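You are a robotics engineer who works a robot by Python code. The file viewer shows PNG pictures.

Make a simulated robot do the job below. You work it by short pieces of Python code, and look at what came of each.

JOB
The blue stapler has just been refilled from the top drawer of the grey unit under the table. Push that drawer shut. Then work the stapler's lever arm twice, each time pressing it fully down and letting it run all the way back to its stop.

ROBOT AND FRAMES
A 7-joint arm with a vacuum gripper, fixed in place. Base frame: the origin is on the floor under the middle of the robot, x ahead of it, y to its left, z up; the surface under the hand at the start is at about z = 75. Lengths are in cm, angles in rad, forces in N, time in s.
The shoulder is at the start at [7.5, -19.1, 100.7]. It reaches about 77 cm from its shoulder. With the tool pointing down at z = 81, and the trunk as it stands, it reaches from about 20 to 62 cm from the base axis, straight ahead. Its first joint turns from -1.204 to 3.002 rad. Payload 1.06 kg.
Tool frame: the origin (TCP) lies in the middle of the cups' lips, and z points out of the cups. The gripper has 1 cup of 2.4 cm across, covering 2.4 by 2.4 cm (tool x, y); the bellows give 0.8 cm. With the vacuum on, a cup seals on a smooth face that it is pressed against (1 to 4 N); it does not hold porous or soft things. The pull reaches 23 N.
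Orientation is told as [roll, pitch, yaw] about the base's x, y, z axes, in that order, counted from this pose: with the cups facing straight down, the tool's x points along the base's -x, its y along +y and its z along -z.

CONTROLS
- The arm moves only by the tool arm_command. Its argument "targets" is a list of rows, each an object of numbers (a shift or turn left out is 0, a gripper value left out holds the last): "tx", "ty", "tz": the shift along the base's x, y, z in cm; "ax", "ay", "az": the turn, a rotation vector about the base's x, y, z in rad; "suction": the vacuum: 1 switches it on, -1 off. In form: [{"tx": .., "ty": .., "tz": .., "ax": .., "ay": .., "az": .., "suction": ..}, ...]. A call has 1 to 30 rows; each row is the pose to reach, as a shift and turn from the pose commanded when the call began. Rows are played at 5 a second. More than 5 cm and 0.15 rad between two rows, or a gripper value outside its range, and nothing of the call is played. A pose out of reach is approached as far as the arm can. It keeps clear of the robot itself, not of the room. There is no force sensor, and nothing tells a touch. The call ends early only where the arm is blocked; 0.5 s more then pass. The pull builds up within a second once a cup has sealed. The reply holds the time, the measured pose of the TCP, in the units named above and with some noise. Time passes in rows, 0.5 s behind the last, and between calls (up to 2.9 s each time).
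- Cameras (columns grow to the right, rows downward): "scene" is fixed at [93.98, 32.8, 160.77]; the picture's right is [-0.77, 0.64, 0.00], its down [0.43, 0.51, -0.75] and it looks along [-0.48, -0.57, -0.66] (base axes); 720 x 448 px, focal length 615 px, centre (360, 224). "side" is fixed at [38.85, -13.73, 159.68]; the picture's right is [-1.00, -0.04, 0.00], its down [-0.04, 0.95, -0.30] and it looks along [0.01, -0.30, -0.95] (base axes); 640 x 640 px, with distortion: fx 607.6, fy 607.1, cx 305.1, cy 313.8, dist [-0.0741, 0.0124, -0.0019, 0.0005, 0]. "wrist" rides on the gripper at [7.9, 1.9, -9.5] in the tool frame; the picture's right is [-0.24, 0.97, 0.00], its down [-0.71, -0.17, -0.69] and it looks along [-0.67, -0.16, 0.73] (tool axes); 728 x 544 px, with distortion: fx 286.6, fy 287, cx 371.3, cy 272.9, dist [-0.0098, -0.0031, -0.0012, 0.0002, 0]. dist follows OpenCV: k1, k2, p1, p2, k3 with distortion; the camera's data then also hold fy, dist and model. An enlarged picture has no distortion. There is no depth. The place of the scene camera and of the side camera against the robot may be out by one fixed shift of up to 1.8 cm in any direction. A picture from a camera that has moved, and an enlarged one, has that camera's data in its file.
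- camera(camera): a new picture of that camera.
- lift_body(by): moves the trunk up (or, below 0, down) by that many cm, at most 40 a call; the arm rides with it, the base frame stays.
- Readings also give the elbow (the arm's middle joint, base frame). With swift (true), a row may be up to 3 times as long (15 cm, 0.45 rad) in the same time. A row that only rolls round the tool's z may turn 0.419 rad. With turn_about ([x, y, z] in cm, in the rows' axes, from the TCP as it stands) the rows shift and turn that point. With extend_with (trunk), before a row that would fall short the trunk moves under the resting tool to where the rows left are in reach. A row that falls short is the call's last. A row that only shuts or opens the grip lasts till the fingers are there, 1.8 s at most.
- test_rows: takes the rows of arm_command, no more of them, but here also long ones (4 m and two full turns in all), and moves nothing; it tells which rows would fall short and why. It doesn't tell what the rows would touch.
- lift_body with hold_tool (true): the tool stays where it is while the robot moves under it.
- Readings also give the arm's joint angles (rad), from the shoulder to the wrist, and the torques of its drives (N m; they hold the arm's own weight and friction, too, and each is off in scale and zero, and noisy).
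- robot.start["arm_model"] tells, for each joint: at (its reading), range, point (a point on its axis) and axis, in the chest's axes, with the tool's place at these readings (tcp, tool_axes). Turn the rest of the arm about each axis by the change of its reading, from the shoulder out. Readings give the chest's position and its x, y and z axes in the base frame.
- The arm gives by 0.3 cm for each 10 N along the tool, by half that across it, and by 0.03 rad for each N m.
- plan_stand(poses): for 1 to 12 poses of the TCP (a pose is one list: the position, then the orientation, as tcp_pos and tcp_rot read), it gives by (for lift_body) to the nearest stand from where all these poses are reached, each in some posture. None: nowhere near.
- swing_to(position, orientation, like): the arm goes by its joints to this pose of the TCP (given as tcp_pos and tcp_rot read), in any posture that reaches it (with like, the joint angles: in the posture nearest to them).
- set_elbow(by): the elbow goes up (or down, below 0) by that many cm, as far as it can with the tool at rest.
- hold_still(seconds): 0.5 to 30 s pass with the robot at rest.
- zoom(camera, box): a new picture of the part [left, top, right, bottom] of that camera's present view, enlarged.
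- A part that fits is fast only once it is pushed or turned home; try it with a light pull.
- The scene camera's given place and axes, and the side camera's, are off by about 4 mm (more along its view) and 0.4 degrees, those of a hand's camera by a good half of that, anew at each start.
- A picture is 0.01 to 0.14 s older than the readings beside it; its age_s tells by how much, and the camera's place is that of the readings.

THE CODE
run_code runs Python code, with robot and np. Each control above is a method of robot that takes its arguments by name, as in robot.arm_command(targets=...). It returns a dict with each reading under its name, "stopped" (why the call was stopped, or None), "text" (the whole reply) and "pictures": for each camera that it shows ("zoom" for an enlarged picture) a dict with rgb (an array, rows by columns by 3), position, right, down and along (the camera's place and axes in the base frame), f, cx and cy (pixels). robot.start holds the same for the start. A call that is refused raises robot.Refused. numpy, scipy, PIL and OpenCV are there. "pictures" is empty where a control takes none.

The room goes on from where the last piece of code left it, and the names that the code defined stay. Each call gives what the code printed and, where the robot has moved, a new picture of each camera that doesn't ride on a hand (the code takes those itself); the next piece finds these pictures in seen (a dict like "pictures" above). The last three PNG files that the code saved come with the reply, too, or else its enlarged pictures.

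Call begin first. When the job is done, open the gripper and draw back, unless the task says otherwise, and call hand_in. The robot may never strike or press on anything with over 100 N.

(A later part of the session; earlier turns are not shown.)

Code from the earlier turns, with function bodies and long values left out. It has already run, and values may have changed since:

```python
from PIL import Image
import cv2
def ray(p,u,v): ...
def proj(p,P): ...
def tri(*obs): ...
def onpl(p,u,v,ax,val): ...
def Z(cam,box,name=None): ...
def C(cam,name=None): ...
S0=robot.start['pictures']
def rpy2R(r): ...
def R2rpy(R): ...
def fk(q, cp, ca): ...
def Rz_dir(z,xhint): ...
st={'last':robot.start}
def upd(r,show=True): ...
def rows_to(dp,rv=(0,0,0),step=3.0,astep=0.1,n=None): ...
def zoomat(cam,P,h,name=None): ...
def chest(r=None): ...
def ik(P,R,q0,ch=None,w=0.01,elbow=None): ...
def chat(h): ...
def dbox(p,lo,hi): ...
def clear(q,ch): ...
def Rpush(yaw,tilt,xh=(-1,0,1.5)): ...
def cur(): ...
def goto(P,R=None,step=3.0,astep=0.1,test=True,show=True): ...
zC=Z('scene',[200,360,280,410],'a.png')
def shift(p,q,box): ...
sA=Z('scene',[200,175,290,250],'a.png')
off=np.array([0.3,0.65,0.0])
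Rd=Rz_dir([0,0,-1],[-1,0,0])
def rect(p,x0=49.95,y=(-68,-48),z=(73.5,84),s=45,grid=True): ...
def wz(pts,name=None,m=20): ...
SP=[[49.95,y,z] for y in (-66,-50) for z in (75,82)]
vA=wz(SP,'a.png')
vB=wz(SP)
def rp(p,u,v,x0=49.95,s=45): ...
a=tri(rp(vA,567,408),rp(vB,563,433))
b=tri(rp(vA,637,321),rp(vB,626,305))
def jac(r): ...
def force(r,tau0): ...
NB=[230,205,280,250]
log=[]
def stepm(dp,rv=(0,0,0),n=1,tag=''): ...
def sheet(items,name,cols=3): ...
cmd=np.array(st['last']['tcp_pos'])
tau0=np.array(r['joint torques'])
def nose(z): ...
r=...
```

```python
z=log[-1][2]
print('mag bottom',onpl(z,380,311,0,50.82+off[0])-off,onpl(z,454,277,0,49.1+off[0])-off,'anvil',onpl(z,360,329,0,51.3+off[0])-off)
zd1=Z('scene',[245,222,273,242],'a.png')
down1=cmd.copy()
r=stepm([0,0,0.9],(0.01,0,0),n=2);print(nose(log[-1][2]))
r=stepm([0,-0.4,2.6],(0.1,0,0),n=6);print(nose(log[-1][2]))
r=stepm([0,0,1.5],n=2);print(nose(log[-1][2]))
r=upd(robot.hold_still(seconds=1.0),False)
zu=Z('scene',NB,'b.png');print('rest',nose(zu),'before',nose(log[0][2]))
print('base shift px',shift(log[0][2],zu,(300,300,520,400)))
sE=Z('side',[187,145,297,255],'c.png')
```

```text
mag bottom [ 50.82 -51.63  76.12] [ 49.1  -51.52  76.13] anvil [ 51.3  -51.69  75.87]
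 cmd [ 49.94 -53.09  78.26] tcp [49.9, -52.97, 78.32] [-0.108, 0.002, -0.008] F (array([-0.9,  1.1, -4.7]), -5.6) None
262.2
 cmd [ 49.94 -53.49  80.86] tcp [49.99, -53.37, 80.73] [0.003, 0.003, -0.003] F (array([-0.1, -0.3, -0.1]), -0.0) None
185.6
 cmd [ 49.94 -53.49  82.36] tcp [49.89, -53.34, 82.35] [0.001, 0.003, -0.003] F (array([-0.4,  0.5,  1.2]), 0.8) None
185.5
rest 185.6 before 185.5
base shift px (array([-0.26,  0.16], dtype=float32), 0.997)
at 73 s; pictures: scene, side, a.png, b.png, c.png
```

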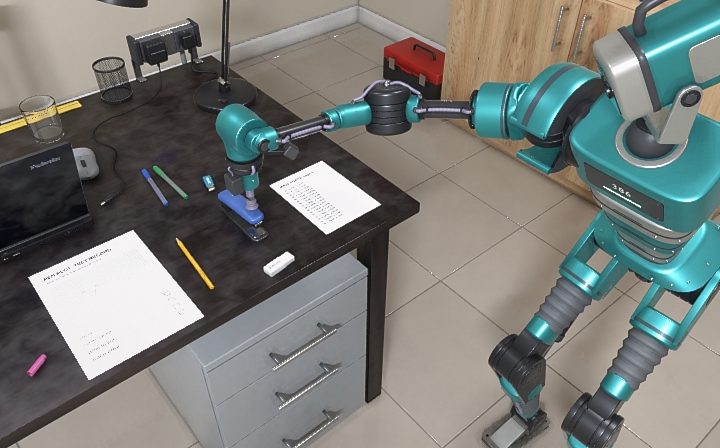

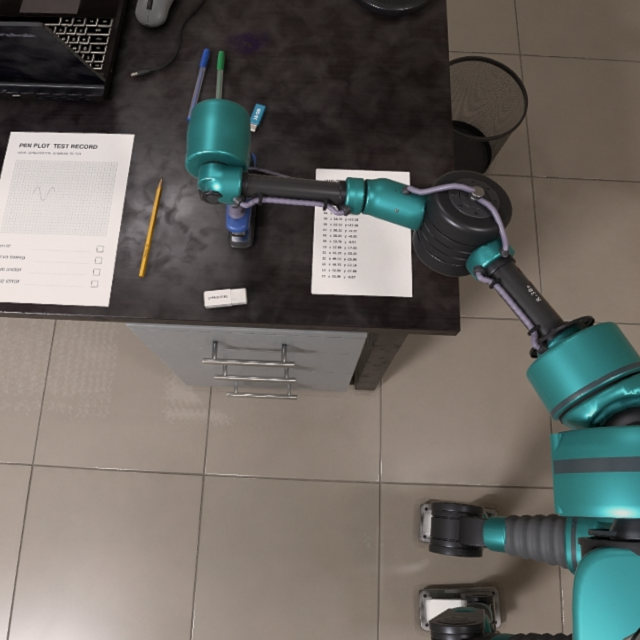

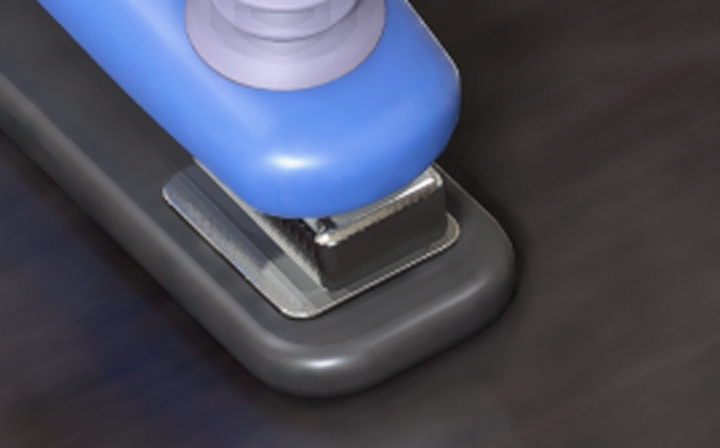

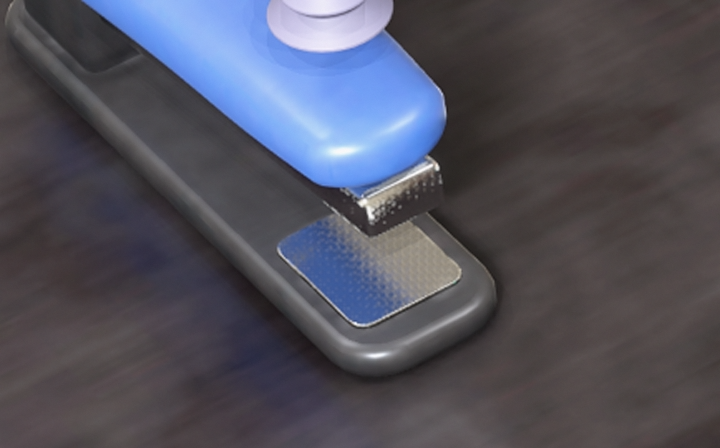

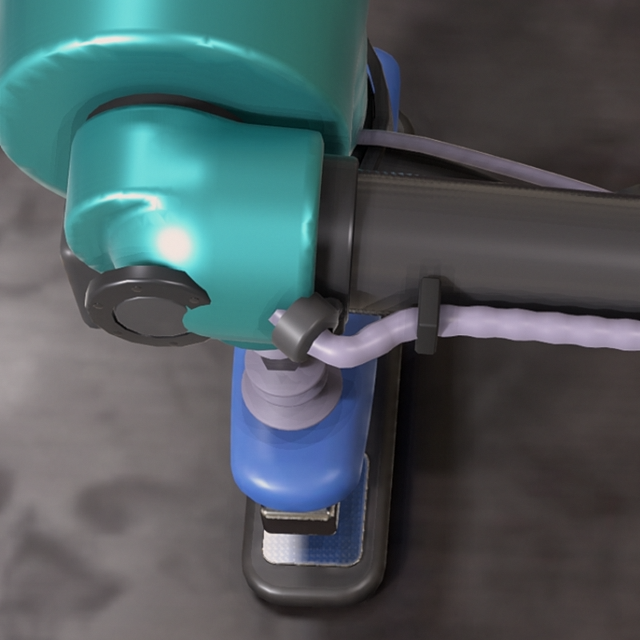

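```python
n0=len(log)
r=stepm([0,0,-1.5],n=3);print(nose(log[-1][2]))
r=stepm([0,0.4,-2.6],(-0.1,0,0),n=7);print(nose(log[-1][2]))
r=stepm([0,0,-0.5],(-0.01,0,0),n=2);print(nose(log[-1][2]))
r=stepm([0,0,-0.4],n=2);print(nose(log[-1][2]))
zd2=Z('scene',[245,222,273,242],'b.png')
r=stepm([0,0,0.9],(0.01,0,0),n=2);print(nose(log[-1][2]))
r=stepm([0,-0.4,2.6],(0.1,0,0),n=6);print(nose(log[-1][2]))
r=stepm([0,0,2.5],n=3);print(nose(log[-1][2]))
r=upd(robot.hold_still(seconds=1.0),False)
zu=Z('scene',NB,'c.png');print('rest',nose(zu))
sheet([log[n0+i] for i in (0,1,3,4,5,6)],'a.png')
```

```text
cmd [ 49.94 -53.49  80.86] tcp [50.05, -53.35, 80.84] [0.001, 0.003, -0.003] F (array([-0.4,  0.2,  0.5]), 0.3) None
185.5
 cmd [ 49.94 -53.09  78.26] tcp [49.99, -52.98, 78.47] [-0.102, -0.004, -0.001] F (array([-1.4, -1. , -4.8]), -4.7) None
262.1
 cmd [ 49.94 -53.09  77.76] tcp [49.99, -53.02, 78.3] [-0.112, 0.0, 0.0] F (array([ -1.3,  -0.4, -11. ]), -11.2) None
262.1
 cmd [ 49.94 -53.09  77.36] tcp [50.14, -52.95, 78.28] [-0.112, -0.005, 0.0] F (array([ -2.5,  -1.2, -19.2]), -19.4) None
262.2
 cmd [ 49.94 -53.09  78.26] tcp [49.99, -52.98, 78.54] [-0.112, -0.001, 0.001] F (array([-0.9, -2.1, -3.9]), -3.0) None
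261.9
 cmd [ 49.94 -53.49  80.86] tcp [50.07, -53.41, 80.87] [0.0, 0.003, -0.002] F (array([-0.8,  0.7,  1.9]), 1.4) None
185.4
 cmd [ 49.94 -53.49  83.36] tcp [49.85, -53.35, 83.33] [-0.001, 0.003, -0.002] F (array([-0.3,  0.6,  1. ]), 0.6) None
185.4
rest 185.4
at 82 s; pictures: scene, side, b.png, c.png, a.png
```

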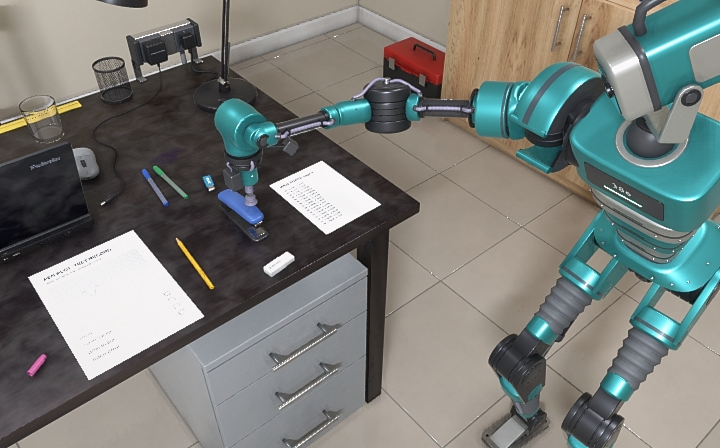

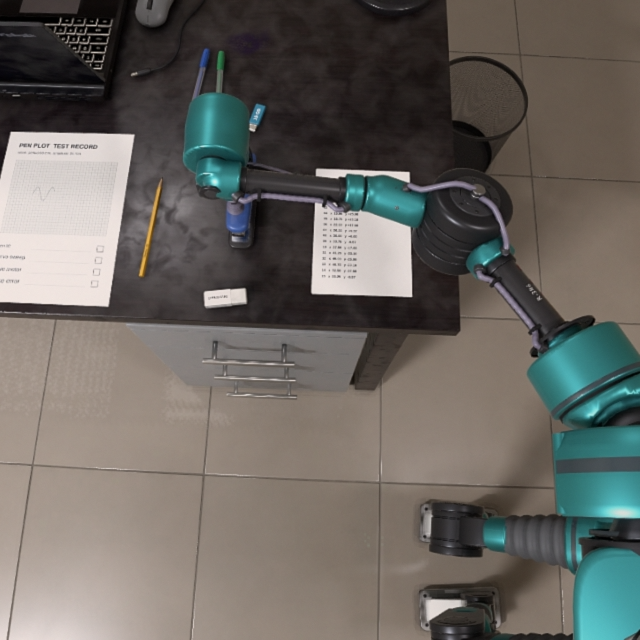

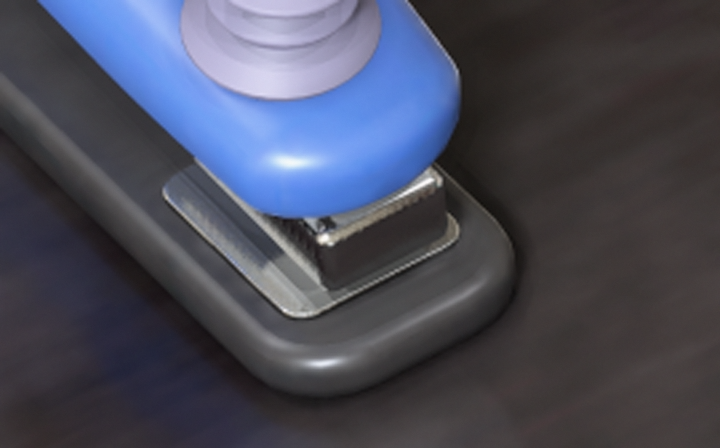

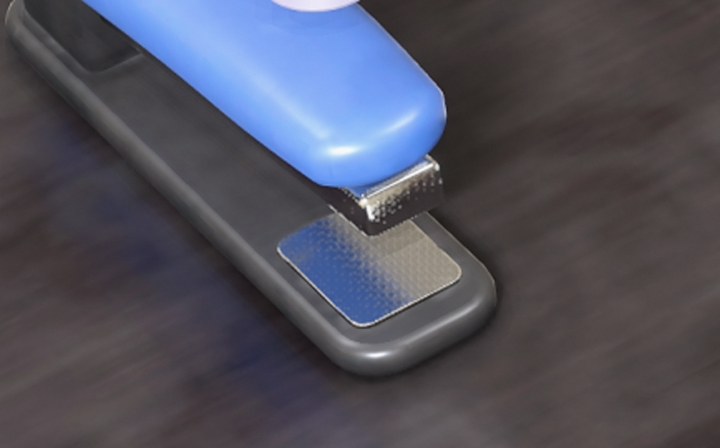

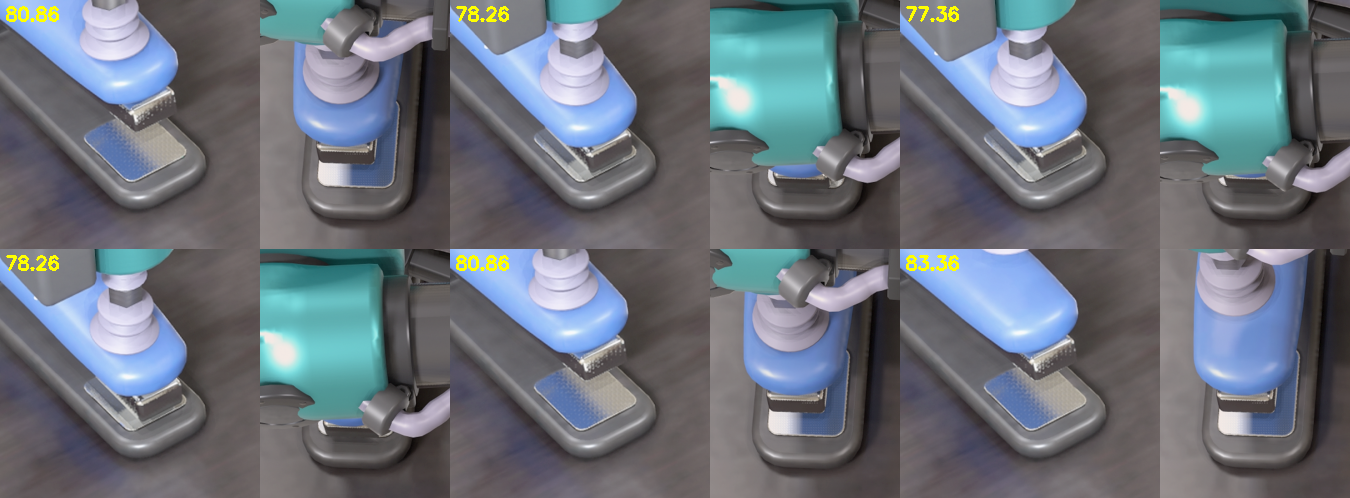

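```python
r=goto([46,-50,90],Rd,step=2.5)
if r: r=upd(robot.lift_body(by=8))
if r: r=goto([39,-41,100],Rd,step=2.5)
r=upd(robot.arm_command(targets=[{'suction':-1}]))
zf=Z('scene',[200,360,280,410]);print('drawer shift px',shift(zC,zf,(540,0,719,110)))
print('lever',nose(Z('scene',NB)))
Z('scene',[130,160,430,448],'a.png')
f=C('scene');d=np.abs(f['rgb'].astype(float)/f['rgb'][250:330,40:160].mean()-S0['scene']['rgb'].astype(float)/S0['scene']['rgb'][250:330,40:160].mean())
Image.fromarray(np.clip(d*500,0,255).astype(np.uint8)).save('b.png')
```

```text
t 82.7 pos [46.03, -50.14, 90.05] rot [-0.003, 0.004, -0.003] stopped None
  q [1.716, 1.262, -0.878, 1.538, 1.433, -1.876, 0.218] tau [11.5, 2.47, 4.86, 0.48, -0.73, -0.11, 0.01] elbow [18.29, -47.2, 100.41] chest [5.4, -0.06, 104.19]
t 84.3 pos [46.15, -50.15, 97.9] rot [0.0, 0.006, -0.006] stopped None
  q [1.424, 1.091, -0.56, 1.443, 1.229, -2.014, 0.148] tau [12.48, 4.0, 4.38, 1.54, -0.64, -0.11, 0.1] elbow [19.48, -45.25, 105.33] chest [3.54, -0.04, 112.17]
t 85.8 pos [39.02, -40.76, 100.23] rot [-0.001, -0.007, 0.003] stopped None
  q [1.333, 1.391, -0.593, 2.049, 1.62, -1.908, 0.606] tau [8.44, 4.39, 4.91, 0.21, -0.92, 0.04, 0.09] elbow [12.7, -48.61, 108.98] chest [3.57, -0.04, 112.16]
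t 86.2 pos [39.0, -40.77, 100.24] rot [-0.002, -0.007, 0.003] stopped None
  q [1.333, 1.393, -0.593, 2.051, 1.618, -1.906, 0.606] tau [8.87, 3.8, 4.9, -0.24, -0.81, -0.06, 0.01] elbow [12.31, -48.49, 108.9] chest [3.56, -0.03, 112.16]
drawer shift px (array([0.02, 0.  ], dtype=float32), 1.0)
lever 185.4
at 86 s; pictures: scene, side, a.png, b.png
```

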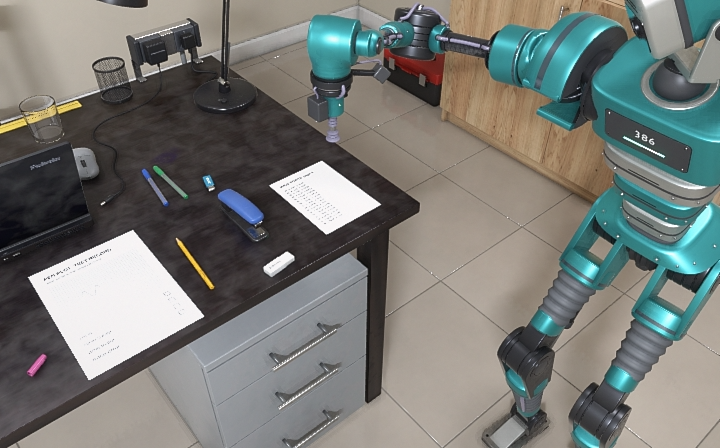

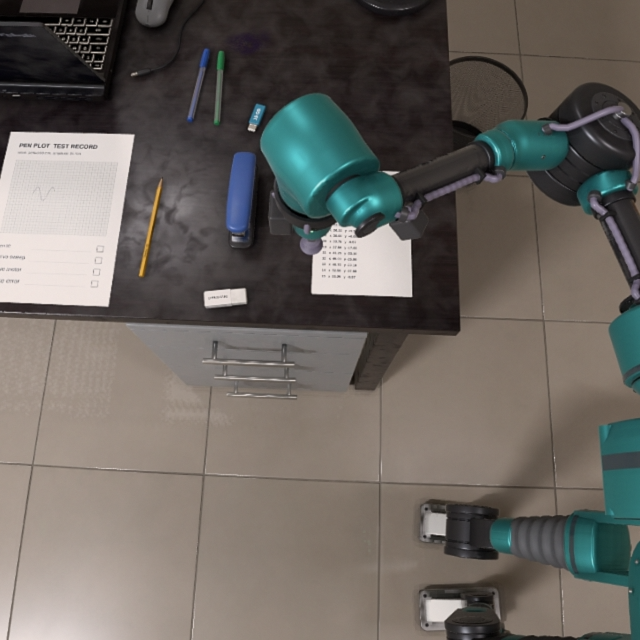

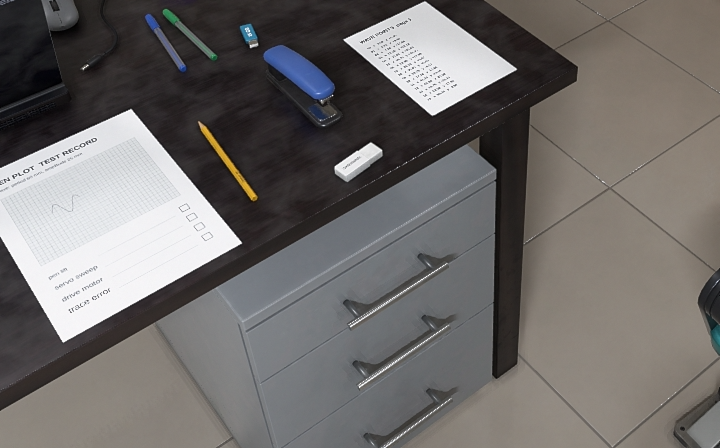

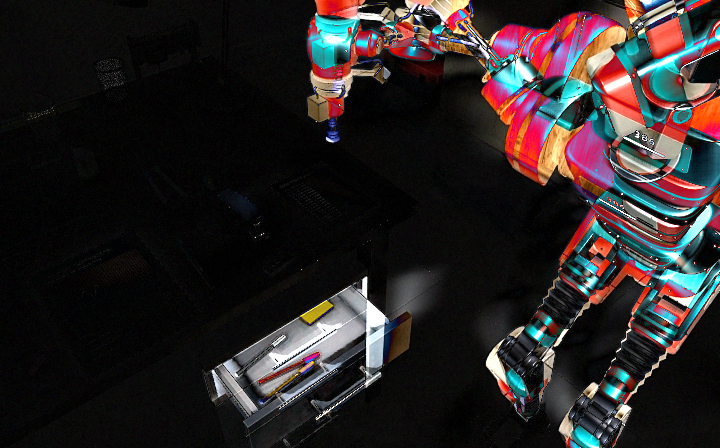

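Request:
hand_in()

```text
Handed in.
```

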